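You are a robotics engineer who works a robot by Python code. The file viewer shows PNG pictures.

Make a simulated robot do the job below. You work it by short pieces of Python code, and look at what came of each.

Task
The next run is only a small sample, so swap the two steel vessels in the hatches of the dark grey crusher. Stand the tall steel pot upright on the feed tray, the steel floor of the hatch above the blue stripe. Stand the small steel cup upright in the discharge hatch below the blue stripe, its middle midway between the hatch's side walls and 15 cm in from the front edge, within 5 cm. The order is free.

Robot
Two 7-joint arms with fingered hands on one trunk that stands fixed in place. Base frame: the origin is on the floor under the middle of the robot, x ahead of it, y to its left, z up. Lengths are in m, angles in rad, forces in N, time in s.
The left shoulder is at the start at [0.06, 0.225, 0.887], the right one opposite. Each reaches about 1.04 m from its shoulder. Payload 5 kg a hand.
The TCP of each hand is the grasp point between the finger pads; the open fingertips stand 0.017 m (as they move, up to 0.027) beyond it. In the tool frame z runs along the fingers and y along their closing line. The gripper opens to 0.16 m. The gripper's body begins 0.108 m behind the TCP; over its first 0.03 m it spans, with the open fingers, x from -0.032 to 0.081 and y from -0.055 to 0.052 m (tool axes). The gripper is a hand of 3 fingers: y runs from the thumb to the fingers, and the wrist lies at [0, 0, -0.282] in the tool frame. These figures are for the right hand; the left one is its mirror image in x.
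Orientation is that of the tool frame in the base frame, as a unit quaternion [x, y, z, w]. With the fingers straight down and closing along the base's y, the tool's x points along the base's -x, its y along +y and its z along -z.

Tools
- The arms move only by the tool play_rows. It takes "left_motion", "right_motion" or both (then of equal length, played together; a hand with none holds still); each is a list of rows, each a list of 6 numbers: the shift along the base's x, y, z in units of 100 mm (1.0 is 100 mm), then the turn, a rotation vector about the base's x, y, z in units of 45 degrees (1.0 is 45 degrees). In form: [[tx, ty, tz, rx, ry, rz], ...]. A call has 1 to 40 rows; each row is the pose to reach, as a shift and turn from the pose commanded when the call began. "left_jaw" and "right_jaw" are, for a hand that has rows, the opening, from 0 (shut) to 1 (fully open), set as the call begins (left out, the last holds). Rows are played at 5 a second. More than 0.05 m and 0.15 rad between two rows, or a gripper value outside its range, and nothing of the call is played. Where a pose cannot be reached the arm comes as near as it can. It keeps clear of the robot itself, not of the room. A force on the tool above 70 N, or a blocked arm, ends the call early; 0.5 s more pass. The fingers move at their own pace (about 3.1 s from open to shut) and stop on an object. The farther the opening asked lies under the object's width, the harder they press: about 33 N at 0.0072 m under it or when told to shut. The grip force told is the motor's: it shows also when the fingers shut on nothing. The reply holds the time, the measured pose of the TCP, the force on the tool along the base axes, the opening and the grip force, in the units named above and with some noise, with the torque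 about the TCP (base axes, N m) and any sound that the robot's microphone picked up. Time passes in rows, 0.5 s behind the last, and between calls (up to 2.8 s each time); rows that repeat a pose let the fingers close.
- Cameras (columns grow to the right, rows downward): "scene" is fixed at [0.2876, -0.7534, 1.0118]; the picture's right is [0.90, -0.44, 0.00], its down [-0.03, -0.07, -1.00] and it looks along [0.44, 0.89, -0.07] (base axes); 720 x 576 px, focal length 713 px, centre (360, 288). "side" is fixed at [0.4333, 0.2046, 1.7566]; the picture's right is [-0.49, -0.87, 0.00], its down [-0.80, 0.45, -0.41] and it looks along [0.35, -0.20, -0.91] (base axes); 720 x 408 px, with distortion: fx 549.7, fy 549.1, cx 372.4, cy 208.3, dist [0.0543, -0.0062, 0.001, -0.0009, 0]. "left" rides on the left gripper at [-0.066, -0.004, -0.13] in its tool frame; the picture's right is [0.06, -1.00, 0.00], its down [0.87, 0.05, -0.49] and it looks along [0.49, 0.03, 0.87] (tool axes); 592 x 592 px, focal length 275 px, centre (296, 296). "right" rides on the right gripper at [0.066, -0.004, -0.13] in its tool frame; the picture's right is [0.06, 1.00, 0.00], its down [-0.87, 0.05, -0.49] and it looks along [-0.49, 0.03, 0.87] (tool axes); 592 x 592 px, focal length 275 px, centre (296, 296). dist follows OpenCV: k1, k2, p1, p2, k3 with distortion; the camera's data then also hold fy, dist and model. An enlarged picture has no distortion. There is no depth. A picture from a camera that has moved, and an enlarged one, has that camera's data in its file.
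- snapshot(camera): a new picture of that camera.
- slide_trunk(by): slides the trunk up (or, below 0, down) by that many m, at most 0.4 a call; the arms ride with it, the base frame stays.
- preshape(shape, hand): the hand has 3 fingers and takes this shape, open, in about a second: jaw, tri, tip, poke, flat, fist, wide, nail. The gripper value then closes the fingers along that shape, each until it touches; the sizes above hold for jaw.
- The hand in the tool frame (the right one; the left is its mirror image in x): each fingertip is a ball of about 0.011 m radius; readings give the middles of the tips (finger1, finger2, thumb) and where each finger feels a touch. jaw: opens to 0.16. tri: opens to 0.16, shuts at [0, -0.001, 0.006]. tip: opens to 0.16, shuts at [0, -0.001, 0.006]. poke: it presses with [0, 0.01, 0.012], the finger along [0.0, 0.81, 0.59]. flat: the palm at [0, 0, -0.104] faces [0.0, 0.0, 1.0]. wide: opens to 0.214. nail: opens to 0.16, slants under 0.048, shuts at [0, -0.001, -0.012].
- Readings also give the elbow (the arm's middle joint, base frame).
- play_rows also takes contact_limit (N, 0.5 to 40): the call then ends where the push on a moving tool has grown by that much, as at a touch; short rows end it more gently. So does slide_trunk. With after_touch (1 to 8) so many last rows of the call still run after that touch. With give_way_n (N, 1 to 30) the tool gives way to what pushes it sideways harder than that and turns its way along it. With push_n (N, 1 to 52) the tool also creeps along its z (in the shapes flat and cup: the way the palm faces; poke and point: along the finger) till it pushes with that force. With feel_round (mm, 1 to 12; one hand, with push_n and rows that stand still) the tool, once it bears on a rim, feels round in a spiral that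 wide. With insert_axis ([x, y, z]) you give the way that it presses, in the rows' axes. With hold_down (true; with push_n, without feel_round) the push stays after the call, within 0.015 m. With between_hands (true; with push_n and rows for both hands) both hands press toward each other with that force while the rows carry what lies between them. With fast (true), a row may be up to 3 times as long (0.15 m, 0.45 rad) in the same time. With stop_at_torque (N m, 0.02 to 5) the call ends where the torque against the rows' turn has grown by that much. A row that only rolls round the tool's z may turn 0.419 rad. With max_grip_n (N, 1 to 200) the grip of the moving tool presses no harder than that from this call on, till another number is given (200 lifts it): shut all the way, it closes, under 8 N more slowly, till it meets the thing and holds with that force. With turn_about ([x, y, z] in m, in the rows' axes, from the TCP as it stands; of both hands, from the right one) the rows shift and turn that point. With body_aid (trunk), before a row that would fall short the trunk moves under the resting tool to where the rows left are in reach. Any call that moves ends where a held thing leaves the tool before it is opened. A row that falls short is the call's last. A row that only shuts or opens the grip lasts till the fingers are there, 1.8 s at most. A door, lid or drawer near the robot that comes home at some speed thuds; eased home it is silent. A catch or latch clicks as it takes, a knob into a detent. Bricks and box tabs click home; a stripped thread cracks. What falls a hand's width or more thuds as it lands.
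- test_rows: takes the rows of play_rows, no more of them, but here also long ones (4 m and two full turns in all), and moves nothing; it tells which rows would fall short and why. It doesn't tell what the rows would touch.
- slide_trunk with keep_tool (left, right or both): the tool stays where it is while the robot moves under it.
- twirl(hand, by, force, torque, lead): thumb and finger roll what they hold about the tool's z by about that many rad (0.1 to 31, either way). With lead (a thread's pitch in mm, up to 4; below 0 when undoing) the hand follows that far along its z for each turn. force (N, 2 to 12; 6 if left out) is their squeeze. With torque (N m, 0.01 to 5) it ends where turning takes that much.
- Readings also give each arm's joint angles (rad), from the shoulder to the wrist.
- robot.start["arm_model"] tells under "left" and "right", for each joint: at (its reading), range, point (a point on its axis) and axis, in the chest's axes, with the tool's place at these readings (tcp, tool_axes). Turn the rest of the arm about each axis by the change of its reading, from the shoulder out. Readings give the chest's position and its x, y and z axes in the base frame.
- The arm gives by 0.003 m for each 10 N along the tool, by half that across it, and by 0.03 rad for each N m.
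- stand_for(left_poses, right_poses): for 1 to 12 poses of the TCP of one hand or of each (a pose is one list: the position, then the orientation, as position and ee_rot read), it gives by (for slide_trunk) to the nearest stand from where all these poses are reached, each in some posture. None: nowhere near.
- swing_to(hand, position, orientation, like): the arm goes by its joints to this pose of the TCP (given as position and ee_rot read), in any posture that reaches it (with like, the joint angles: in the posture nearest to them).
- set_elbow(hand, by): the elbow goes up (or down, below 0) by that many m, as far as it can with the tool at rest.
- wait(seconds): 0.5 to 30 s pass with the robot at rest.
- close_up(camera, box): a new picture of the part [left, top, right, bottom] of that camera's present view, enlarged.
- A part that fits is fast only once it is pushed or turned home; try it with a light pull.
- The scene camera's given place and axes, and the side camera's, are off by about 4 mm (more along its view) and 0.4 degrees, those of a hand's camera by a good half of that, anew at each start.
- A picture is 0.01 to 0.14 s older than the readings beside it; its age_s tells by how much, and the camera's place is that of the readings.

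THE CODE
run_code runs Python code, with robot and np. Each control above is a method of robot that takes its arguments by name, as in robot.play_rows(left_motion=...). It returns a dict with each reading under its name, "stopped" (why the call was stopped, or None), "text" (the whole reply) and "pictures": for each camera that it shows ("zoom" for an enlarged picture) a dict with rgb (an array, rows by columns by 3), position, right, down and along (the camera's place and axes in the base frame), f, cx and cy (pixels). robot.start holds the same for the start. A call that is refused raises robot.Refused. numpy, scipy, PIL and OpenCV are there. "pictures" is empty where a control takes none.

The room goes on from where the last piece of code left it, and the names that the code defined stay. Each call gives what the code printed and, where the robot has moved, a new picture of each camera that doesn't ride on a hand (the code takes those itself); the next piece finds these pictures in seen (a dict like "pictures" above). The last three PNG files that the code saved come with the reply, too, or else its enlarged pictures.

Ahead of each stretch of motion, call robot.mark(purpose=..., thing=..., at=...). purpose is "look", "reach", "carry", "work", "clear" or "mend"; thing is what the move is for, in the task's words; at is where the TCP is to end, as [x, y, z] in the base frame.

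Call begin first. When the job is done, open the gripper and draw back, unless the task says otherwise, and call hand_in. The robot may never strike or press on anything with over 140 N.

Request:
begin()

```text
The code runs in /workdir/runs/start0.
clock: 0.0
left_position: [0.4757, 0.2383, 1.1391]
left_ee_rot: [0.0, 1.0, 0.0, 0.0]
left_ft_force: [-0.3, 1.0, -0.8]
left_ft_torque: [0.03, 0.0, 0.02]
left_opening: 0.1599
left_finger_force: 0.1
left_shape: jaw
left_fingertips: [[-0.0149, 0.0904, 0.0057], [0.0148, 0.0906, 0.006], [-0.0004, -0.092, 0.0055]]
left_joint angles: [-0.367, 0.183, 0.023, 1.175, -1.29, 2.445, 0.923]
left_elbow: [0.1628, 0.3191, 1.2645]
right_position: [0.5259, -0.0844, 1.1293]
right_ee_rot: [0.0, 1.0, 0.001, 0.001]
right_ft_force: [1.0, 0.0, -0.7]
right_ft_torque: [0.0, -0.03, 0.01]
right_opening: 0.1601
right_finger_force: 0.0
right_shape: jaw
right_fingertips: [[0.0147, 0.0896, 0.0072], [-0.0154, 0.0897, 0.0068], [0.0002, -0.0922, 0.0052]]
right_joint angles: [-0.618, 0.476, -0.059, 0.918, -1.265, 2.494, -2.063]
right_elbow: [0.2381, -0.2224, 1.2492]
trunk travel left (down, up): [-0.275, 0.315]
chest position: [-0.0003, 0.0004, 0.8923]
chest axes: [[1.0, -0.0002, -0.0001], [0.0002, 1.0, 0.0], [0.0001, 0.0, 1.0]]
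at 0 s; pictures: scene, side
```

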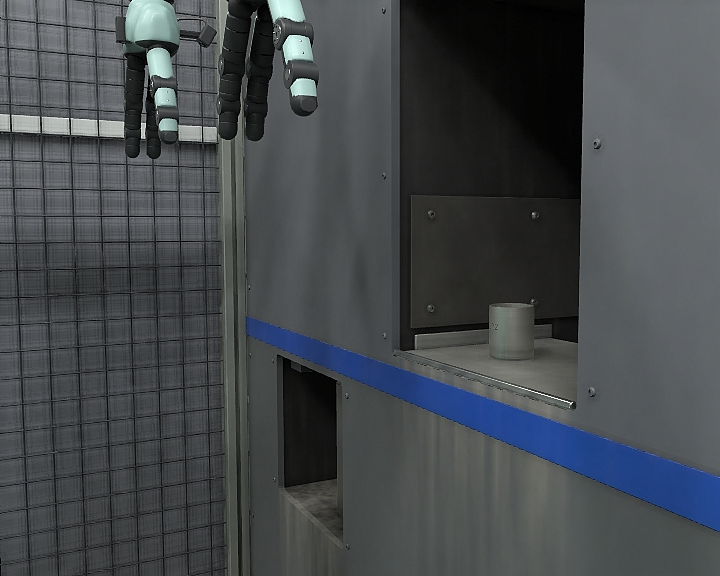

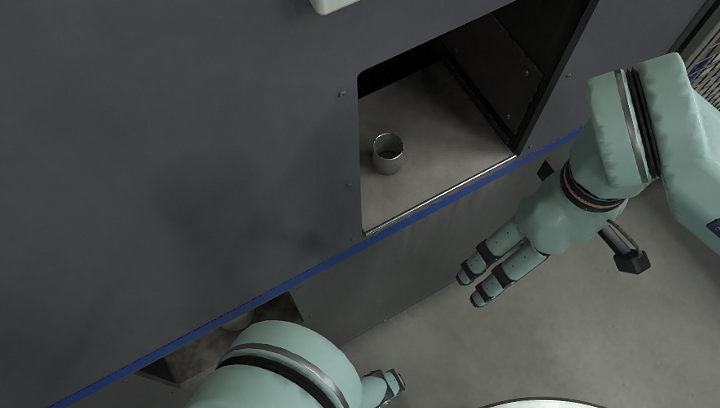

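```python
import numpy as np, json
from PIL import Image
print(robot.start.keys())
print(robot.start['arm_model'])
for k,v in robot.start['pictures'].items():
    print(k,{a:b for a,b in v.items() if a!='rgb'})
l=robot.snapshot(camera='left'); r=robot.snapshot(camera='right')
for n,x in (('left',l),('right',r)):
    p=x['pictures'][n]
    print({a:b for a,b in p.items() if a!='rgb'})
    Image.fromarray(p['rgb']).save(n+'0.png')
```

```text
dict_keys(['stopped', 'text', 'clock', 'left_position', 'left_ee_rot', 'left_ft_force', 'left_ft_torque', 'left_opening', 'left_finger_force', 'left_shape', 'left_fingertips', 'left_joint angles', 'left_elbow', 'right_position', 'right_ee_rot', 'right_ft_force', 'right_ft_torque', 'right_opening', 'right_finger_force', 'right_shape', 'right_fingertips', 'right_joint angles', 'right_elbow', 'trunk travel left (down, up)', 'chest position', 'chest axes', 'pictures', 'arm_model'])
{'left': {'at': [-0.36617, 0.18343, 0.02339, 1.17478, -1.28945, 2.44521, 0.92328], 'range': [[-2.25147, 2.25147], [-1.46608, 2.05949], [-2.56563, 2.56563], [0.03491, 2.56563], [-2.86234, 2.86234], [-2.86234, 2.86234], [-3.00197, 3.00197]], 'point': [[0.0599, 0.1662, -0.1653], [0.0599, 0.2248, -0.0049], [0.0804, 0.258, 0.1091], [0.1637, 0.3195, 0.3734], [0.2584, 0.3044, 0.4448], [0.4758, 0.2383, 0.523], [0.4758, 0.2383, 0.4529]], 'axis': [[-0.0001, 0.3429, 0.9394], [0.3581, 0.8771, -0.3201], [-0.1702, -0.2758, -0.946], [0.3795, 0.8676, -0.3212], [-0.9047, 0.2753, -0.3253], [-0.5224, 0.6908, 0.4999], [-0.0001, 0.0003, 1.0]], 'slides': [False, False, False, False, False, False, False], 'tcp': [0.4758, 0.2382, 0.2412], 'tool_axes': [[-1.0, 0.0, -0.0001], [0.0, 1.0, -0.0003], [0.0001, -0.0003, -1.0]]}, 'right': {'at': [-0.61854, 0.4763, -0.05847, 0.91735, -1.26484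, 2.49477, -2.06263], 'range': [[-2.25147, 2.25147], [-1.46608, 2.05949], [-2.56563, 2.56563], [0.03491, 2.56563], [-2.86234, 2.86234], [-2.86234, 2.86234], [-3.00197, 3.00197]], 'point': [[0.0599, -0.1663, -0.1654], [0.0599, -0.2249, -0.0049], [0.1049, -0.2315, 0.1067], [0.2394, -0.2238, 0.3565], [0.3266, -0.1899, 0.4309], [0.5255, -0.0843, 0.5147], [0.5255, -0.0842, 0.4447]], 'axis': [[0.0001, 0.3429, -0.9394], [-0.5799, 0.7653, 0.2794], [0.3735, -0.055, 0.926], [-0.5366, 0.8015, 0.264], [0.8279, 0.4394, 0.3488], [0.4091, 0.7638, -0.4992], [0.0001, 0.0012, -1.0]], 'slides': [False, False, False, False, False, False, False], 'tcp': [0.5256, -0.084, 0.233], 'tool_axes': [[-1.0, 0.0002, -0.0001], [0.0002, 1.0, 0.0012], [0.0001, 0.0012, -1.0]]}}
scene {'position': array([ 0.2876, -0.7534,  1.0118]), 'right': array([ 0.8963, -0.4433,  0.    ]), 'down': array([-0.0326, -0.0659, -0.9973]), 'along': array([ 0.4421,  0.8939, -0.0735]), 'f': 713.4, 'cx': 360.0, 'cy': 288.0, 'age_s': 0.084}
right {'position': array([ 0.4598, -0.0883,  1.2597]), 'right': array([-0.0615,  0.9981,  0.0012]), 'down': array([0.8698, 0.0529, 0.4906]), 'along': array([ 0.4896,  0.0312, -0.8714]), 'f': 274.9, 'cx': 296.0, 'cy': 296.0, 'age_s': 0.076}
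left {'position': array([0.5431, 0.2338, 1.2686]), 'right': array([-0.0627, -0.998 ,  0.0011]), 'down': array([-0.8679,  0.0552,  0.4936]), 'along': array([-0.4928,  0.0301, -0.8697]), 'f': 274.9, 'cx': 296.0, 'cy': 296.0, 'age_s': 0.081}
side {'position': array([0.4333, 0.2046, 1.7566]), 'right': array([-0.4926, -0.8703,  0.    ]), 'down': array([-0.7953,  0.4501, -0.4061]), 'along': array([ 0.3534, -0.2   , -0.9138]), 'f': 549.7, 'cx': 372.4, 'cy': 208.3, 'fy': 549.1, 'dist': array([ 0.0543, -0.0062,  0.001 , -0.0009,  0.    ]), 'model': 'radial', 'age_s': 0.075}
{'position': array([0.5431, 0.2338, 1.2686]), 'right': array([-0.0627, -0.998 ,  0.0011]), 'down': array([-0.8679,  0.0552,  0.4936]), 'along': array([-0.4928,  0.0301, -0.8697]), 'f': 274.9, 'cx': 296.0, 'cy': 296.0, 'age_s': 0.081}
{'position': array([ 0.4598, -0.0883,  1.2597]), 'right': array([-0.0615,  0.9981,  0.0012]), 'down': array([0.8698, 0.0529, 0.4906]), 'along': array([ 0.4896,  0.0312, -0.8714]), 'f': 274.9, 'cx': 296.0, 'cy': 296.0, 'age_s': 0.076}
at 0 s; pictures: left0.png, right0.png
```

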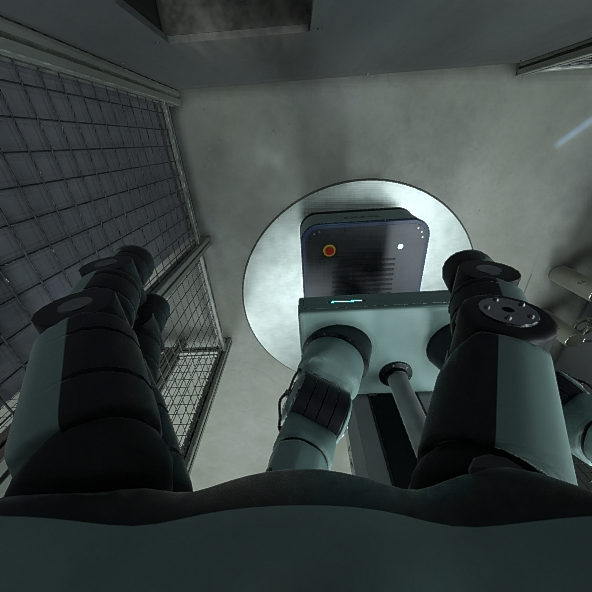

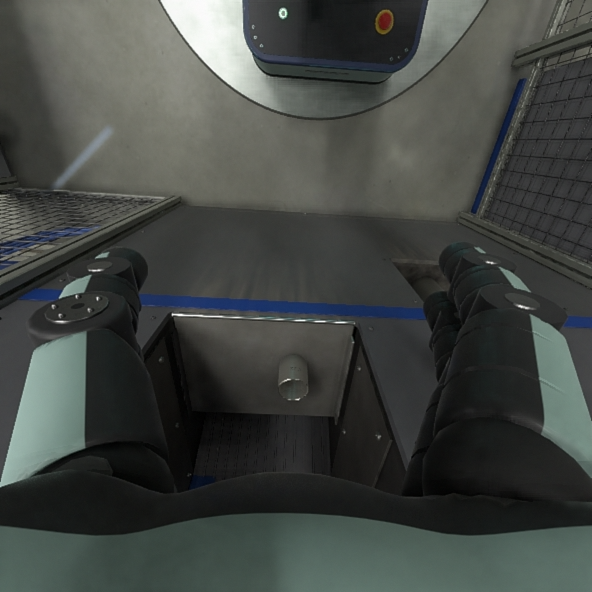

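```python
def cu(cam,box,name,gain=1.0):
    x=robot.close_up(camera=cam,box=box)
    p=x['pictures']['zoom']
    im=np.clip((p['rgb']/255.)**(1/gain)*255,0,255).astype(np.uint8)
    Image.fromarray(im).save(name+'.png')
    print(name,p['rgb'].shape,{a:b for a,b in p.items() if a!='rgb'})
    return p
z1=cu('scene',[380,180,620,420],'z1',1.4)
z2=cu('scene',[220,330,420,576],'z2',1.6)
z3=cu('side',[110,260,330,408],'z3',1.6)
```

```text
z1 (576, 720, 3) {'position': array([ 0.2876, -0.7534,  1.0118]), 'right': array([ 0.8963, -0.4433,  0.    ]), 'down': array([-0.0326, -0.0659, -0.9973]), 'along': array([ 0.4421,  0.8939, -0.0735]), 'f': 1712.3, 'cx': 24.0, 'cy': 259.2, 'age_s': 0.084}
z2 (576, 720, 3) {'position': array([ 0.2876, -0.7534,  1.0118]), 'right': array([ 0.8963, -0.4433,  0.    ]), 'down': array([-0.0326, -0.0659, -0.9973]), 'along': array([ 0.4421,  0.8939, -0.0735]), 'f': 1670.5, 'cx': 453.7, 'cy': -98.3, 'age_s': 0.084}
z3 (411, 720, 3) {'position': array([0.4333, 0.2046, 1.7566]), 'right': array([-0.4926, -0.8703,  0.    ]), 'down': array([-0.7953,  0.4501, -0.4061]), 'along': array([ 0.3534, -0.2   , -0.9138]), 'f': 1535.6, 'cx': 780.2, 'cy': -142.5, 'age_s': 0.075}
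at 0 s; pictures: z1.png, z2.png, z3.png
```

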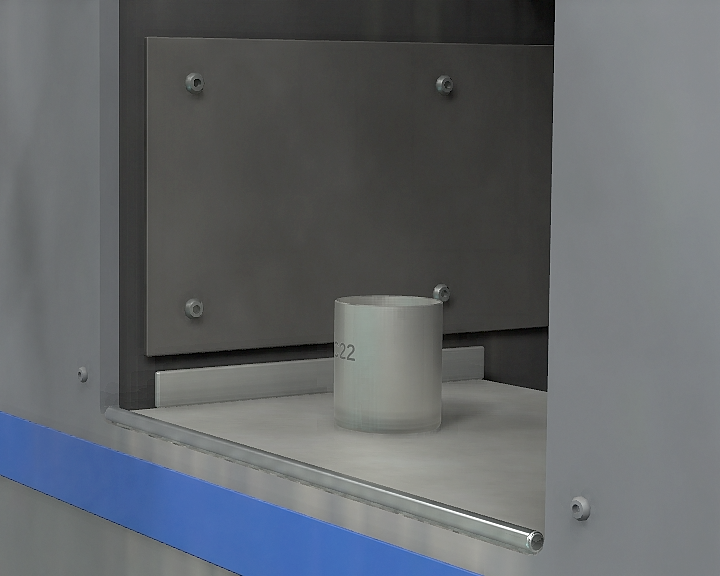

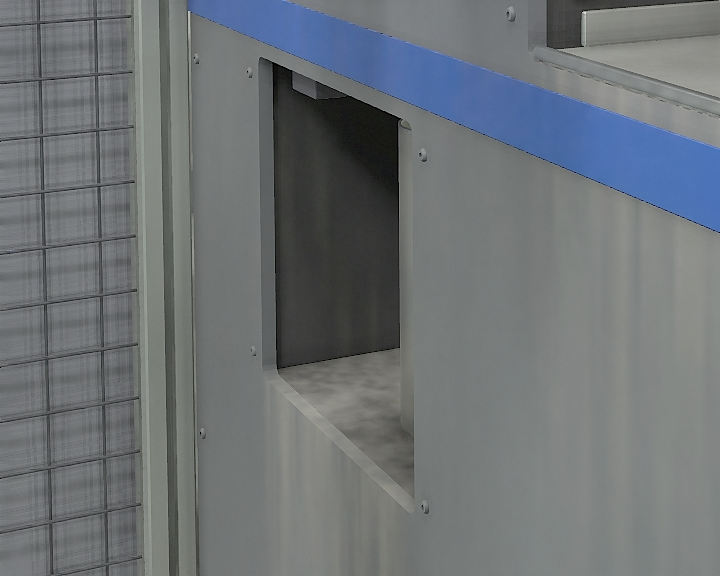

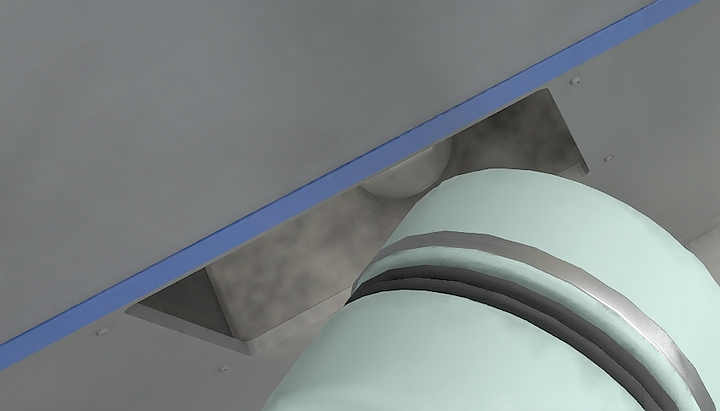

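```python
z4=cu('side',[340,60,560,250],'z4',1.3)
z5=cu('right',[150,290,390,450],'z5',1.3)
z6=cu('left',[110,0,340,100],'z6',1.6)
```

```text
z4 (411, 720, 3) {'position': array([0.4333, 0.2046, 1.7566]), 'right': array([-0.4926, -0.8703,  0.    ]), 'down': array([-0.7953,  0.4501, -0.4061]), 'along': array([ 0.3534, -0.2   , -0.9138]), 'f': 1192.7, 'cx': 192.6, 'cy': 320.8, 'age_s': 0.075}
z5 (592, 592, 3) {'position': array([ 0.4598, -0.0883,  1.2597]), 'right': array([-0.0615,  0.9981,  0.0012]), 'down': array([0.8698, 0.0529, 0.4906]), 'along': array([ 0.4896,  0.0312, -0.8714]), 'f': 678.1, 'cx': 360.1, 'cy': 113.5, 'age_s': 0.076}
z6 (592, 592, 3) {'position': array([0.5431, 0.2338, 1.2686]), 'right': array([-0.0627, -0.998 ,  0.0011]), 'down': array([-0.8679,  0.0552,  0.4936]), 'along': array([-0.4928,  0.0301, -0.8697]), 'f': 707.6, 'cx': 478.7, 'cy': 761.9, 'age_s': 0.081}
at 0 s; pictures: z4.png, z5.png, z6.png
```

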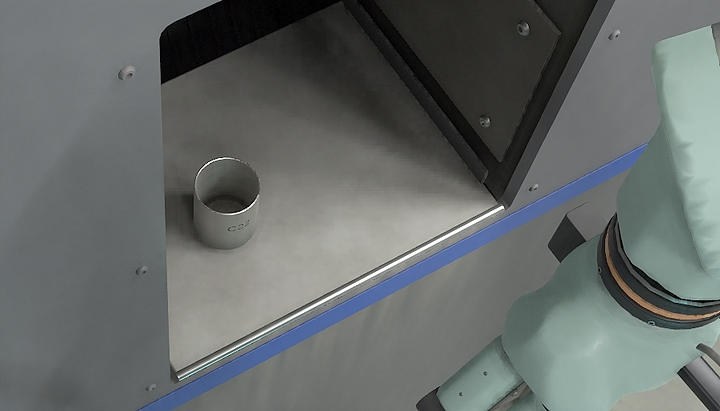

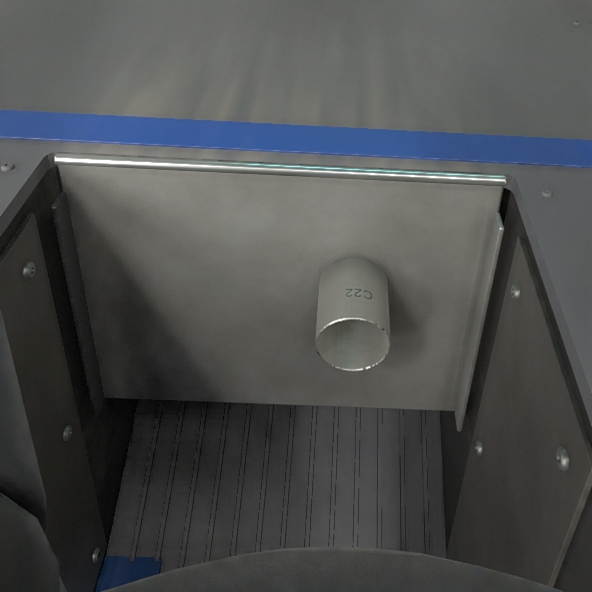

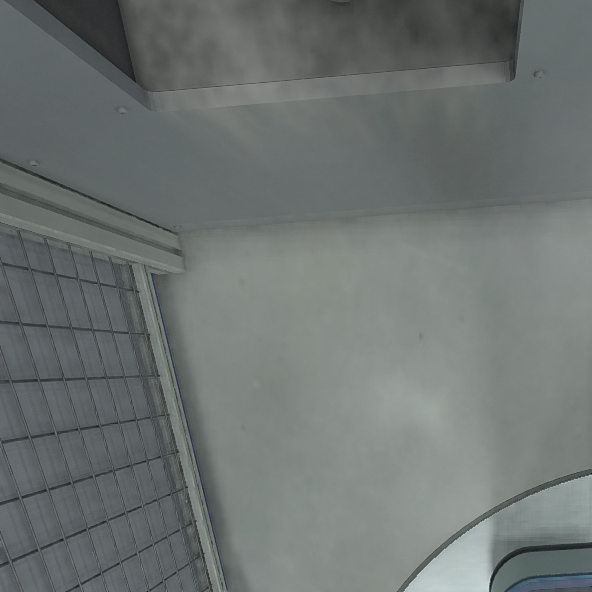

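```python
import cv2
def ray(p,u,v):
    if 'dist' in p and p.get('dist') is not None:
        K=np.array([[p['f'],0,p['cx']],[0,p.get('fy',p['f']),p['cy']],[0,0,1.]])
        x,y=cv2.undistortPoints(np.array([[[u,v]]],float),K,np.array(p['dist']))[0,0]
    else:
        x=(u-p['cx'])/p['f']; y=(v-p['cy'])/p['f']
    d=x*np.array(p['right'])+y*np.array(p['down'])+np.array(p['along'])
    return np.array(p['position']),d/np.linalg.norm(d)
def tri(*obs):
    A=np.zeros((3,3));b=np.zeros(3);R=[]
    for p,u,v in obs:
        o,d=ray(p,u,v);M=np.eye(3)-np.outer(d,d);A+=M;b+=M@o;R.append((M,o))
    X=np.linalg.solve(A,b)
    return X.round(4),[round(float(np.linalg.norm(M@(X-o))),4) for M,o in R]
def onp(p,u,v,ax,val):
    o,d=ray(p,u,v);t=(val-o[ax])/d[ax];return (o+t*d).round(4)
def proj(p,X):
    d=np.array(X)-p['position']; z=d@p['along']
    return (p['cx']+p['f']*(d@p['right'])/z, p['cy']+p['f']*(d@p['down'])/z)
print('rod left',tri((z1,108,412),(z4,178,377),(z5,506,180)))
print('rod right',tri((z1,537,541),(z4,503,207),(z5,55,160)))
print('cup top',tri((z1,388.5,301),(z4,227,185),(z5,353,344)))
print('bolt L low',tri((z1,83,374),(z4,151,387),(z5,547,194)))
print('bolt R low',tri((z1,581,508),(z4,533,188),(z5,7,167)))
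print('lower bolt LL',tri((z2,253,351),(z3,225,369),(z6,122,110)))
print('lower bolt LR',tri((z2,424,507),(z3,610,159),(z6,539,74)))
print('lower bolt UL',tri((z2,249,72),(z3,102,332)))
print('lower bolt UR',tri((z2,423,154),(z3,575,81)))
print('lower corner LL',tri((z2,266,372),(z3,250,354),(z6,152,110)))
print('lower corner LR',tri((z2,413,512),(z3,588,174),(z6,514,80)))
print('lower corner UL',tri((z2,260,57),(z3,124,312)))
print('lower corner UR',tri((z2,411,122),(z3,548,87)))
```

```text
rod left (array([0.7359, 0.0402, 0.8609]), [0.0052, 0.007, 0.0069])
rod right (array([ 0.7365, -0.2795,  0.8614]), [0.0025, 0.0061, 0.0062])
cup top (array([ 0.839 , -0.0635,  0.9252]), [0.0042, 0.0068, 0.0075])
bolt L low (array([0.7339, 0.0656, 0.878 ]), [0.005, 0.0064, 0.0068])
bolt R low (array([ 0.733 , -0.3039,  0.8787]), [0.0019, 0.0067, 0.0067])
lower bolt LL (array([0.7318, 0.5033, 0.5491]), [0.0037, 0.0096, 0.0083])
lower bolt LR (array([0.7318, 0.1814, 0.5494]), [0.003, 0.0087, 0.0071])
lower bolt UL (array([0.7345, 0.5105, 0.7774]), [0.0052, 0.0052])
lower bolt UR (array([0.7354, 0.1876, 0.7761]), [0.0038, 0.0038])
lower corner LL (array([0.7351, 0.485 , 0.537 ]), [0.0027, 0.0107, 0.0097])
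lower corner LR (array([0.7327, 0.2007, 0.538 ]), [0.0026, 0.0093, 0.008])
lower corner UL (array([0.7356, 0.4901, 0.7924]), [0.0041, 0.0041])
lower corner UR (array([0.735 , 0.2048, 0.7935]), [0.0038, 0.0038])
at 0 s; pictures: none, as the robot has not moved
```

```python
z7=cu('scene',[110,70,330,180],'z7',1.8)
z8=cu('side',[440,240,540,320],'z8',1.6)
z9=cu('scene',[290,360,390,560],'z9',1.8)
from scipy.spatial.transform import Rotation as Rot
S=robot.start
for h in ('left','right'):
    R=Rot.from_quat(S[h+'_ee_rot'])
    for t in S[h+'_fingertips']:
        X=np.array(S[h+'_position'])+R.apply(t)
        print(h,X.round(4),np.round(proj(z7,X),1),np.round(proj(z8,X),1))
```

```text
z7 (576, 720, 3) {'position': array([ 0.2876, -0.7534,  1.0118]), 'right': array([ 0.8963, -0.4433,  0.    ]), 'down': array([-0.0326, -0.0659, -0.9973]), 'along': array([ 0.4421,  0.8939, -0.0735]), 'f': 2334.9, 'cx': 818.2, 'cy': 821.5, 'age_s': 0.084}
z8 (411, 720, 3) {'position': array([0.4333, 0.2046, 1.7566]), 'right': array([-0.4926, -0.8703,  0.    ]), 'down': array([-0.7953,  0.4501, -0.4061]), 'along': array([ 0.3534, -0.2   , -0.9138]), 'f': 2830.7, 'cx': -243.3, 'cy': -162.5, 'age_s': 0.075}
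z9 (576, 720, 3) {'position': array([ 0.2876, -0.7534,  1.0118]), 'right': array([ 0.8963, -0.4433,  0.    ]), 'down': array([-0.0326, -0.0659, -0.9973]), 'along': array([ 0.4421,  0.8939, -0.0735]), 'f': 2054.7, 'cx': 417.6, 'cy': -207.4, 'age_s': 0.084}
left [0.4906 0.3287 1.1334] [154.9 377.7] [-925.9 1157.2]
left [0.4609 0.3289 1.1331] [ 86.4 375. ] [-864.8 1303.3]
left [0.4761 0.1463 1.1336] [207.3 324.8] [-102.5  752.7]
right [0.5112 0.0052 1.1222] [405.6 313. ] [347.9 300.8]
right [0.5413 0.0053 1.1227] [493.  317.4] [274.5 189.9]
right [ 0.5257 -0.1766  1.1239] [657.1 220.9] [ 936.  -113.6]
at 0 s; pictures: z7.png, z8.png, z9.png
```

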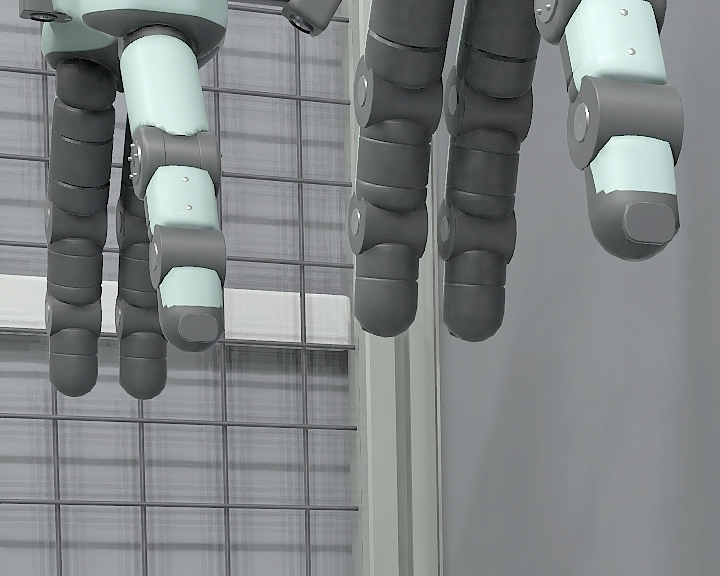

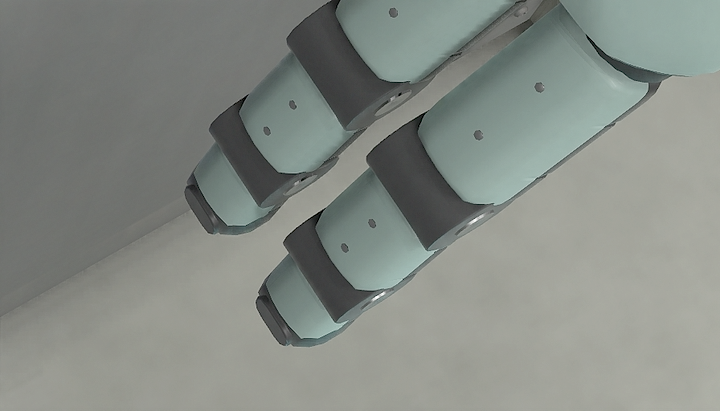

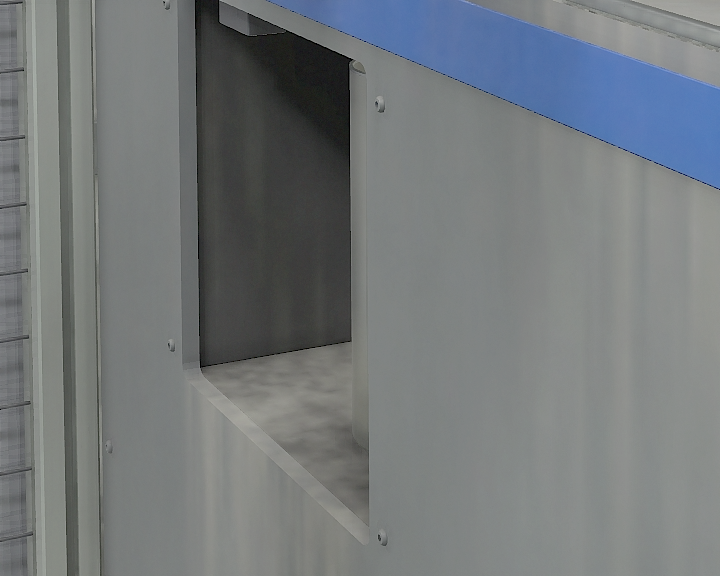

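```python
from scipy.optimize import least_squares
camof={}
for z in (z1,z2,z7,z9): z['cam']='scene'
for z in (z3,z4,z8): z['cam']='side'
z5['cam']='right'; z6['cam']='left'
tracks={
'rodL':[(z1,108,412),(z4,178,377),(z5,506,180)],
'rodR':[(z1,537,541),(z4,503,207),(z5,55,160)],
'cuptop':[(z1,388.5,301),(z4,227,185),(z5,353,344)],
'bL':[(z1,83,374),(z4,151,387),(z5,547,194)],
'bR':[(z1,581,508),(z4,533,188),(z5,7,167)],
'in1':[(z1,194,308),(z5,516,291)],
'in2':[(z1,443,292),(z5,479,449)],
'in3':[(z1,194,83),(z5,563,458)],
'in4':[(z4,485,121),(z5,29,270)],
'lLL':[(z2,253,351),(z3,225,369),(z6,122,110)],
'lLR':[(z2,424,507),(z3,610,159),(z6,539,74)],
'lUL':[(z2,249,72),(z3,102,332)],
'lUR':[(z2,423,154),(z3,575,81)],
'far':[(z2,202,433),(z6,34,162)],
}
tips=[np.array(S[h+'_position'])+Rot.from_quat(S[h+'_ee_rot']).apply(t) for h in('left','right') for t in S[h+'_fingertips']]
known=[(z7,142,376,tips[0]),(z7,73,373,tips[1]),(z7,191,322,tips[2]),(z7,385,307,tips[3]),(z7,474,311,tips[4]),(z7,632,217,tips[5]),(z8,303,303,tips[3]),(z8,230,192,tips[4])]
cams=['scene','side','right','left']
def corr(p,c):
    q=dict(p);R=Rot.from_rotvec(c[3:])
    q['position']=np.array(p['position'])+c[:3]
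    for k in('right','down','along'): q[k]=R.apply(p[k])
    return q
names=list(tracks)
def res(x):
    C={c:x[6*i:6*i+6] for i,c in enumerate(cams)};r=[]
    for i,n in enumerate(names):
        X=x[24+3*i:27+3*i]
        for p,u,v in tracks[n]:
            a=proj(corr(p,C[p['cam']]),X); r+= [(a[0]-u)/1.2,(a[1]-v)/1.2]
    for p,u,v,X in known:
        a=proj(corr(p,C[p['cam']]),X); r+= [(a[0]-u)/4,(a[1]-v)/4]
    for c in cams:
        s=1 if c in('scene','side') else .55
        r+=list(C[c][:3]/(.004*s))+list(C[c][3:]/(np.radians(.4)*s))
    return np.array(r)
x0=np.r_[np.zeros(24),np.concatenate([tri(*tracks[n])[0] for n in names])]
sol=least_squares(res,x0)
C={c:sol.x[6*i:6*i+6] for i,c in enumerate(cams)}
for c in cams: print(c,(C[c][:3]*1000).round(1),np.degrees(C[c][3:]).round(2))
for i,n in enumerate(names): print(n,sol.x[24+3*i:27+3*i].round(4))
print(np.round(sol.fun,1))
cz=lambda p:corr(p,C[p['cam']])
print('LL',tri((cz(z2),266,372),(cz(z3),250,354),(cz(z6),152,110)))
print('LR',tri((cz(z2),413,512),(cz(z3),588,174),(cz(z6),514,80)))
print('UL',tri((cz(z2),260,57),(cz(z3),124,312)))
print('UR',tri((cz(z2),411,122),(cz(z3),548,87)))
```

```text
scene [ 3.9 -4.7 -0. ] [-0.03  0.3  -0.05]
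side [-0.2 -5.5 -1.6] [-0.35  0.43  0.08]
right [0.1 0.  0.6] [ 0.07 -0.11 -0.09]
left [ 0.6 -0.6  0.9] [-0.05 -0.08  0.01]
rodL [0.7339 0.0338 0.8606]
rodR [ 0.7354 -0.2862  0.8597]
cuptop [ 0.8375 -0.0697  0.9239]
bL [0.732  0.059  0.8778]
bR [ 0.7321 -0.3109  0.8771]
in1 [0.7911 0.0404 0.9126]
in2 [0.9647 0.04   0.9134]
in3 [0.791  0.0407 1.0359]
in4 [ 0.7927 -0.2934  0.9105]
lLL [0.7293 0.4955 0.5476]
lLR [0.7299 0.174  0.5469]
lUL [0.7304 0.4973 0.7751]
lUR [0.7312 0.1752 0.7743]
far [0.7284 0.6295 0.4315]
[ 0.7 -0.4 -0.2  1.  -0.2 -0.2  0.3 -0.3 -0.4  0.   0.  -0.8  0.   0.3
  0.4  0.5  0.2  0.7  0.2 -0.2 -0.2  0.  -0.  -0.3 -0.1  0.1  0.6 -0.4
  0.4  0.2 -0.2  0.2 -0.2  0.3 -0.2  0.2 -0.1  0.3  0.1 -0.1  0.1 -0.1
 -0.2  0.1 -0.2  0.  -0.4  0.1  0.2 -0.1 -0.2 -0.2 -0.3  0.1 -0.4 -0.1
  0.4 -0.1  0.2 -0.   0.   0.2 -0.3  0.1 -0.  -0.4  0.3 -0.  -0.1  0.3
 -0.4 -0.4 -0.3 -0.2 -0.2 -0.1  0.3  0.5 -0.1  0.5  0.1 -0.2  0.1 -0.4
  0.2 -0.5  1.  -1.2 -0.  -0.1  0.7 -0.1 -0.1 -1.4 -0.4 -0.9  1.1  0.2
  0.   0.   0.3  0.3 -0.5 -0.4  0.3 -0.3  0.4 -0.2 -0.4  0. ]
LL (array([0.7327, 0.4773, 0.5352]), [0.0013, 0.0012, 0.002])
LR (array([0.7307, 0.1934, 0.5355]), [0.0006, 0.001, 0.0007])
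UL (array([0.7316, 0.4771, 0.7899]), [0.0008, 0.0008])
UR (array([0.731 , 0.1925, 0.7914]), [0.0003, 0.0003])
at 0 s; pictures: none, as the robot has not moved
```

```python
# cup
zc=0.9239
print('cup rim',[onp(cz(z5),u,v,2,zc) for u,v in((316,343),(390,345),(353,318),(353,370))])
print('cup rim side',[onp(cz(z4),u,v,2,zc) for u,v in((195,185),(260,185),(227,157),(227,213))])
# cup base front in scene
o,d=ray(cz(z1),388,433); c=np.array([.8375,-.0697]); t=(np.linalg.norm(c-o[:2])-.029)/np.linalg.norm(d[:2]); print('cup base',o+t*d)
zt=(o+t*d)[2]
print('tray back',[onp(cz(z5),u,v,2,zt) for u,v in((104,398),(455,411))], onp(cz(z4),342,2,2,zt),onp(cz(z4),163,84,2,zt))
print('tray side rails',[onp(cz(z5),u,v,2,zt) for u,v in((66,200),(104,398),(494,225),(455,411))])
sd=corr(S['pictures']['side'],C['side'])
print('feed top',onp(sd,358,73,0,.731),onp(sd,440,37,0,.731),onp(sd,515,0,0,.731))
# pot
print('pot base edge side',[onp(cz(z3),u,v,2,.535) for u,v in((361,187),(380,196),(400,198),(420,194),(440,180),(450,160),(452,140))])
print('pot base left cam',onp(cz(z6),342,2,2,.535))
P=np.array([onp(cz(z3),u,v,2,.535)[:2] for u,v in((361,187),(380,196),(400,198),(420,194),(440,180),(450,160))])
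f=least_squares(lambda a:np.linalg.norm(P-a[:2],axis=1)-a[2],[.83,.3,.04]);print(f.x,f.fun)
print('pot left edge',onp(cz(z9),352,430,2,.535),onp(cz(z9),352,62,1,f.x[1]+.015),onp(cz(z9),352,430,1,f.x[1]+.015))
print('lamp', [onp(cz(z2),u,v,1,.46) for u,v in((293,72),(293,90),(316,99),(345,96))])
za=cu('side',[215,295,275,345],'za',1.8)
zb=cu('scene',[320,370,360,410],'zb',1.8)
zc_=cu('scene',[270,345,330,393],'zc',2.2)
```

```text
cup rim [array([ 0.8371, -0.096 ,  0.9239]), array([ 0.8361, -0.0438,  0.9239]), array([ 0.8112, -0.0713,  0.9239]), array([ 0.8634, -0.0685,  0.9239])]
cup rim side [array([ 0.8506, -0.0472,  0.9239]), array([ 0.8252, -0.0927,  0.9239]), array([ 0.8607, -0.0827,  0.9239]), array([ 0.816 , -0.0568,  0.9239])]
cup base [ 0.81984039 -0.09270779  0.86191195]
tray back [array([ 0.9864, -0.2825,  0.8619]), array([0.9862, 0.0296, 0.8619])] [ 0.9855 -0.281   0.8619] [ 0.9864 -0.0917  0.8619]
tray side rails [array([ 0.7694, -0.2829,  0.8619]), array([ 0.9864, -0.2825,  0.8619]), array([0.7741, 0.0314, 0.8619]), array([0.9862, 0.0296, 0.8619])]
feed top [0.731  0.0426 1.3175] [ 0.731  -0.0518  1.3153] [ 0.731  -0.1423  1.3194]
pot base edge side [array([0.809 , 0.3553, 0.535 ]), array([0.7952, 0.345 , 0.535 ]), array([0.786 , 0.3319, 0.535 ]), array([0.7812, 0.3169, 0.535 ]), array([0.7836, 0.2986, 0.535 ]), array([0.7943, 0.2851, 0.535 ]), array([0.8082, 0.277 , 0.535 ])]
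pot base left cam [0.7816 0.3184 0.535 ]
[0.82459069 0.31455955 0.04298975] [ 0.00063196 -0.00067623 -0.00068215  0.00046402  0.00099825 -0.00073586]
pot left edge [0.7889 0.339  0.535 ] [0.7863 0.3296 0.7614] [0.7846 0.3296 0.5391]
lamp [array([0.7534, 0.46  , 0.7791]), array([0.7533, 0.46  , 0.7648]), array([0.7725, 0.46  , 0.7559]), array([0.7973, 0.46  , 0.7561])]
za (411, 720, 3) {'position': array([0.4333, 0.2046, 1.7566]), 'right': array([-0.4926, -0.8703,  0.    ]), 'down': array([-0.7953,  0.4501, -0.4061]), 'along': array([ 0.3534, -0.2   , -0.9138]), 'f': 4539.1, 'cx': 1404.9, 'cy': -711.6, 'age_s': 0.075}
zb (576, 720, 3) {'position': array([ 0.2876, -0.7534,  1.0118]), 'right': array([ 0.8963, -0.4433,  0.    ]), 'down': array([-0.0326, -0.0659, -0.9973]), 'along': array([ 0.4421,  0.8939, -0.0735]), 'f': 10273.6, 'cx': 648.0, 'cy': -1180.8, 'age_s': 0.084}
zc (576, 720, 3) {'position': array([ 0.2876, -0.7534,  1.0118]), 'right': array([ 0.8963, -0.4433,  0.    ]), 'down': array([-0.0326, -0.0659, -0.9973]), 'along': array([ 0.4421,  0.8939, -0.0735]), 'f': 8561.3, 'cx': 1080.0, 'cy': -684.0, 'age_s': 0.084}
at 0 s; pictures: za.png, zb.png, zc.png
```

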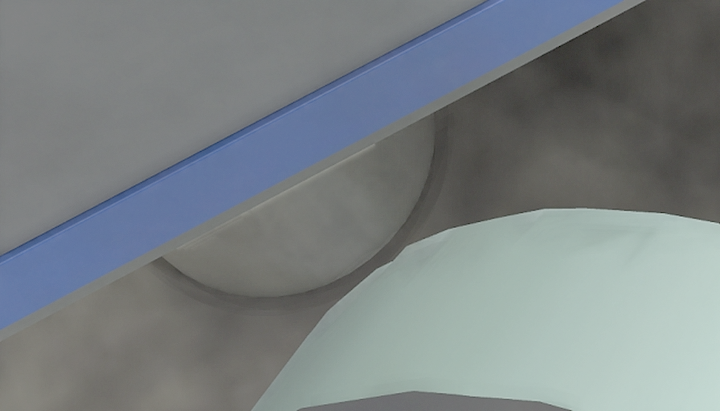

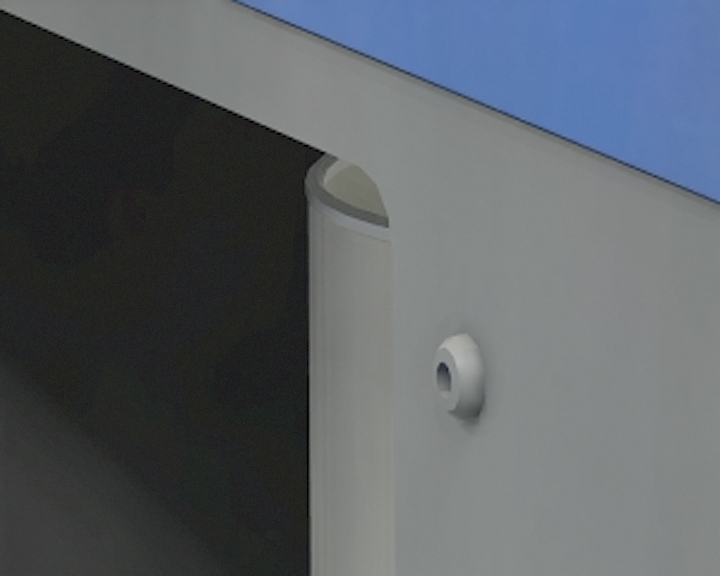

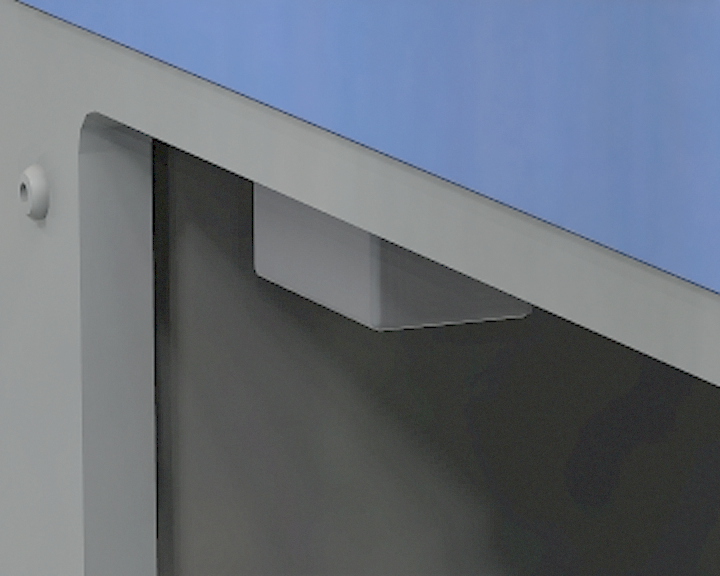

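```python
from scipy.spatial.transform import Slerp
from scipy.interpolate import CubicSpline, PchipInterpolator
r0=S['pictures']['right']; l0=S['pictures']['left']
print('fence right',[onp(r0,u,v,2,0) for u,v in((180,203),(20,190),(0,188))],'fence left',[onp(r0,u,v,2,0) for u,v in((470,215),(525,70))],[onp(l0,u,v,2,0) for u,v in((178,100),(205,240),(228,340),(520,68))])
R_down=Rot.from_quat([0,1,0,0])
def ori(pitch=0,yaw=0):
    # fingers along +x, pitched down by pitch deg, yawed by yaw deg
    return Rot.from_euler('z',yaw,degrees=True)*Rot.from_euler('y',-(90-pitch),degrees=True)*R_down
cmd={'left':(np.array([0.4758,0.2383,1.1391]),R_down),'right':(np.array([0.5259,-0.0844,1.1293]),R_down)}
def torows(h,poses):
    p0,R0=cmd[h]
    return [list((np.array(p)-p0)*10)+list((R*R0.inv()).as_rotvec()/(np.pi/4)) for p,R in poses]
def ease(n):
    t=np.arange(1,n+1)/n
    return .5-.5*np.cos(np.pi*t)
def bez(P,s):
    P=[np.array(p,float) for p in P]
    while len(P)>1: P=[(1-s)*a+s*b for a,b in zip(P[:-1],P[1:])]
    return P[0]
def path(h,ctrl,R1,n,rs=(0,1),start=None):
    p0,R0=start or cmd[h]; sl=Slerp([0,1],Rot.concatenate([R0,R1]))
    P=[p0]+list(ctrl)
    ss=np.linspace(0,1,400); pts=np.array([bez(P,s) for s in ss]); L=np.r_[0,np.cumsum(np.linalg.norm(np.diff(pts,axis=0),axis=1))]
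    out=[]
    for e in ease(n):
        s=np.interp(e*L[-1],L,ss); k=np.clip((e-rs[0])/(rs[1]-rs[0]),0,1)
        out.append((bez(P,s),sl(k)))
    return out
def steps(h,poses):
    pr=[cmd[h]]+poses
    return max(np.linalg.norm(a[0]-b[0]) for a,b in zip(pr[:-1],pr[1:])), max((a[1]*b[1].inv()).magnitude() for a,b in zip(pr[:-1],pr[1:]))
A=path('left',[[.56,.29,.85],[.56,.315,.66],[.66,.315,.655]],ori(0,0),24,rs=(0,.9))
print(steps('left',A))
print(robot.test_rows(left_motion=torows('left',A))['text'])
full=A[2::3]+[(np.array(p),R) for p,R in (([.825,.315,.655],ori()),([.65,.315,.668],ori()),([.64,.2,.85],ori(0,-5)),([.64,0,.98],ori(0,-10)),([.66,-.15,1.0],ori(0,-10)),([.89,-.18,.99],ori(0,-10)),([.68,-.14,.99],ori(0,-10)),([.68,-.07,.95],ori(20,0)),([.837,-.07,.90],ori(20,0)),([.66,-.07,.94],ori(20,0)),([.62,.2,.75],ori(20,0)),([.66,.335,.62],ori(20,0)),([.881,.335,.575],ori(20,0)))]
print(robot.test_rows(left_motion=torows('left',full[:14]))['text'])
print(robot.stand_for(left_poses=[list(p)+list(R.as_quat()) for p,R in full[8:20]]))
```

```text
fence right [array([ 0.7284, -0.5833,  0.    ]), array([ 0.716 , -1.2644,  0.    ]), array([ 0.7129, -1.3466,  0.    ])] fence left [array([0.701, 0.715, 0.   ]), array([0.1861, 0.7218, 0.    ])] [array([0.7018, 0.6689, 0.    ]), array([0.1572, 0.6902, 0.    ]), array([-0.4452,  0.6922,  0.    ]), array([ 0.7177, -0.5889,  0.    ])]
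(np.float64(0.035492423673716744), 0.1139055907165454)
left hand would fall short: row 13, 14, 15, 16, 17, 18, 19, 20, 21, 22, 23, 24 (row 13: joint 4 at its end (1 is at the shoulder); short by 0.01 m and 0.035 rad; another posture of the arm reaches the last pose; with body_aid the robot looks for a place from which the rows are in reach)
left fingertips at the last pose, as now bent (base frame): [[0.666, 0.406, 0.667], [0.666, 0.406, 0.637], [0.665, 0.223, 0.652]]
left hand would fall short: row 5, 6, 7, 8, 9, 13, 14 (row 5: joint 4 at its end (1 is at the shoulder); short by 0.08 m and 0.262 rad; another posture of the arm reaches the last pose; with body_aid the robot looks for a place from which the rows are in reach)
left fingertips at the last pose, as now bent (base frame): [[0.912, -0.092, 1.002], [0.912, -0.092, 0.972], [0.879, -0.272, 0.987]]
{'stopped': None, 'text': 'by: 0.0', 'by': 0.0, 'pictures': {}}
at 0 s; pictures: scene, side
```

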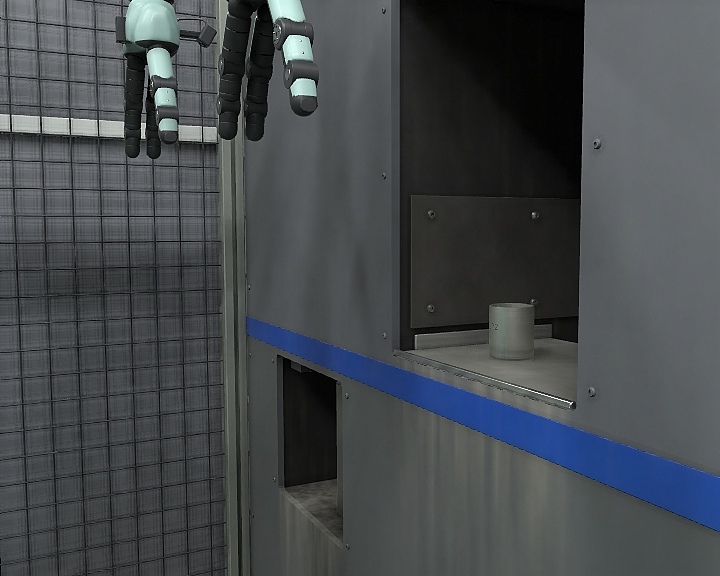

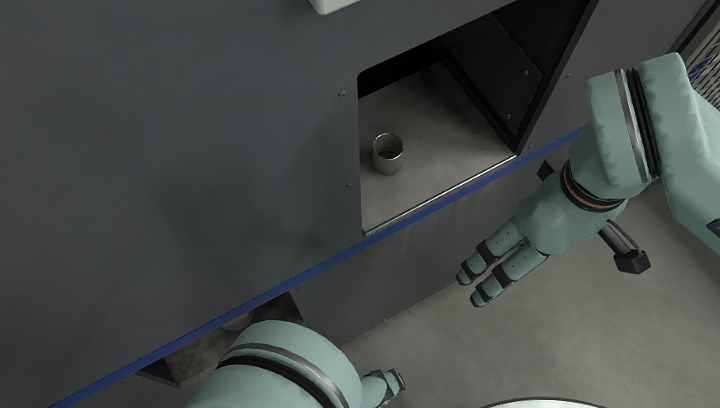

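```python
AM=S['arm_model']
def fk(h,q,chest=np.array([0,0,.898])):
    m=AM[h];R=np.eye(3);t=np.zeros(3);pts=[];axs=[]
    for i in range(7):
        a=np.array(m['axis'][i]);a=a/np.linalg.norm(a);p=np.array(m['point'][i])
        pts.append(R@p+t+chest);axs.append(R@a)
        Ri=Rot.from_rotvec(a*(q[i]-m['at'][i])).as_matrix()
        t=R@(p-Ri@p)+t;R=R@Ri
    return R@np.array(m['tcp'])+t+chest, Rot.from_matrix(R@np.array(m['tool_axes']).T), np.array(pts),np.array(axs)
def ikstep(h,q,p,R,chest=np.array([0,0,.898])):
    q=np.array(q,float);rg=np.array(AM[h]['range'])
    for _ in range(60):
        x,Rx,pts,axs=fk(h,q,chest)
        e=np.r_[p-x,(R*Rx.inv()).as_rotvec()]
        if np.linalg.norm(e)<1e-4:break
        J=np.vstack([np.cross(axs,x-pts).T,axs.T])
        dq=J.T@np.linalg.solve(J@J.T+1e-4*np.eye(6),e)
        q=np.clip(q+dq*min(1,.2/np.abs(dq).max()),rg[:,0],rg[:,1])
    return q,np.linalg.norm(e),pts
for q4 in (0.035,.3,1,2,2.3,2.565):
    q=np.array(AM['left']['at']);q[3]=q4;x,R,pts,_=fk('left',q);print(q4,np.linalg.norm(pts[5]-pts[1]).round(3))
def sim(h,poses,q=None,every=2,chest=np.array([0,0,.898])):
    q=np.array(AM[h]['at']) if q is None else q
    for i,(p,R) in enumerate(poses):
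        q,e,pts=ikstep(h,q,np.array(p),R,chest)
        if i%every==every-1: print(i+1,np.round(p,3),q.round(2),round(e,3),'elb',pts[3].round(2),'wr',pts[5].round(2))
    return q
A=path('left',[[.60,.28,.95],[.64,.315,.78],[.67,.315,.655]],ori(0,0),24,rs=(0.1,1))
print(steps('left',A)); qA=sim('left',A)
print(robot.test_rows(left_motion=torows('left',A))['text'])
```

```text
0.035 0.756
0.3 0.758
1 0.7
2 0.475
2.3 0.382
2.565 0.293
(np.float64(0.034645721828834644), 0.11390559071654549)
2 [0.481 0.24  1.132] [-0.35  0.19  0.02  1.19 -1.26  2.4   0.95] 0.0 elb [0.17 0.32 1.27] wr [0.48 0.24 1.41]
4 [0.495 0.245 1.11 ] [-0.32  0.2   0.02  1.23 -1.18  2.29  1.01] 0.0 elb [0.17 0.32 1.27] wr [0.49 0.24 1.39]
6 [0.516 0.253 1.074] [-0.27  0.16  0.03  1.37 -1.02  2.    1.18] 0.0 elb [0.16 0.33 1.27] wr [0.49 0.25 1.35]
8 [0.542 0.263 1.027] [-0.22  0.07  0.03  1.62 -0.86  1.53  1.41] 0.0 elb [0.12 0.35 1.27] wr [0.47 0.26 1.3 ]
10 [0.569 0.274 0.97 ] [-0.18  0.   -0.01  1.9  -0.79  1.02  1.65] 0.0 elb [0.1  0.36 1.27] wr [0.44 0.27 1.22]
12 [0.595 0.286 0.908] [-0.12  0.   -0.06  2.16 -1.    0.46  2.11] 0.0 elb [0.1  0.36 1.27] wr [0.41 0.29 1.12]
14 [0.618 0.297 0.844] [ 1.28  0.46  1.42  2.36 -2.35  0.78  3.  ] 0.0 elb [0.15 0.5  1.17] wr [0.39 0.3  1.01]
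16 [0.637 0.306 0.783] [ 1.29  1.    1.38  2.46 -2.86  1.24  2.83] 0.174 elb [0.19 0.6  0.98] wr [0.38 0.3  0.9 ]
18 [0.651 0.311 0.73 ] [ 1.23  0.99  1.1   2.57 -2.86  1.42  3.  ] 0.713 elb [0.21 0.59 0.98] wr [0.34 0.29 0.84]
20 [0.662 0.314 0.69 ] [ 1.13  0.93  0.87  2.57 -2.86  1.59  3.  ] 1.05 elb [0.23 0.57 1.  ] wr [0.33 0.29 0.8 ]
22 [0.668 0.315 0.664] [ 0.98  0.86  0.68  2.57 -2.86  1.7   3.  ] 1.238 elb [0.26 0.55 1.03] wr [0.33 0.29 0.79]
24 [0.67  0.315 0.655] [ 0.9   0.83  0.6   2.57 -2.86  1.74  3.  ] 1.298 elb [0.27 0.53 1.04] wr [0.33 0.29 0.79]
every row is in reach
left fingertips at the last pose, as now bent (base frame): [[0.676, 0.406, 0.667], [0.676, 0.406, 0.637], [0.675, 0.223, 0.652]]
at 0 s; pictures: scene, side
```

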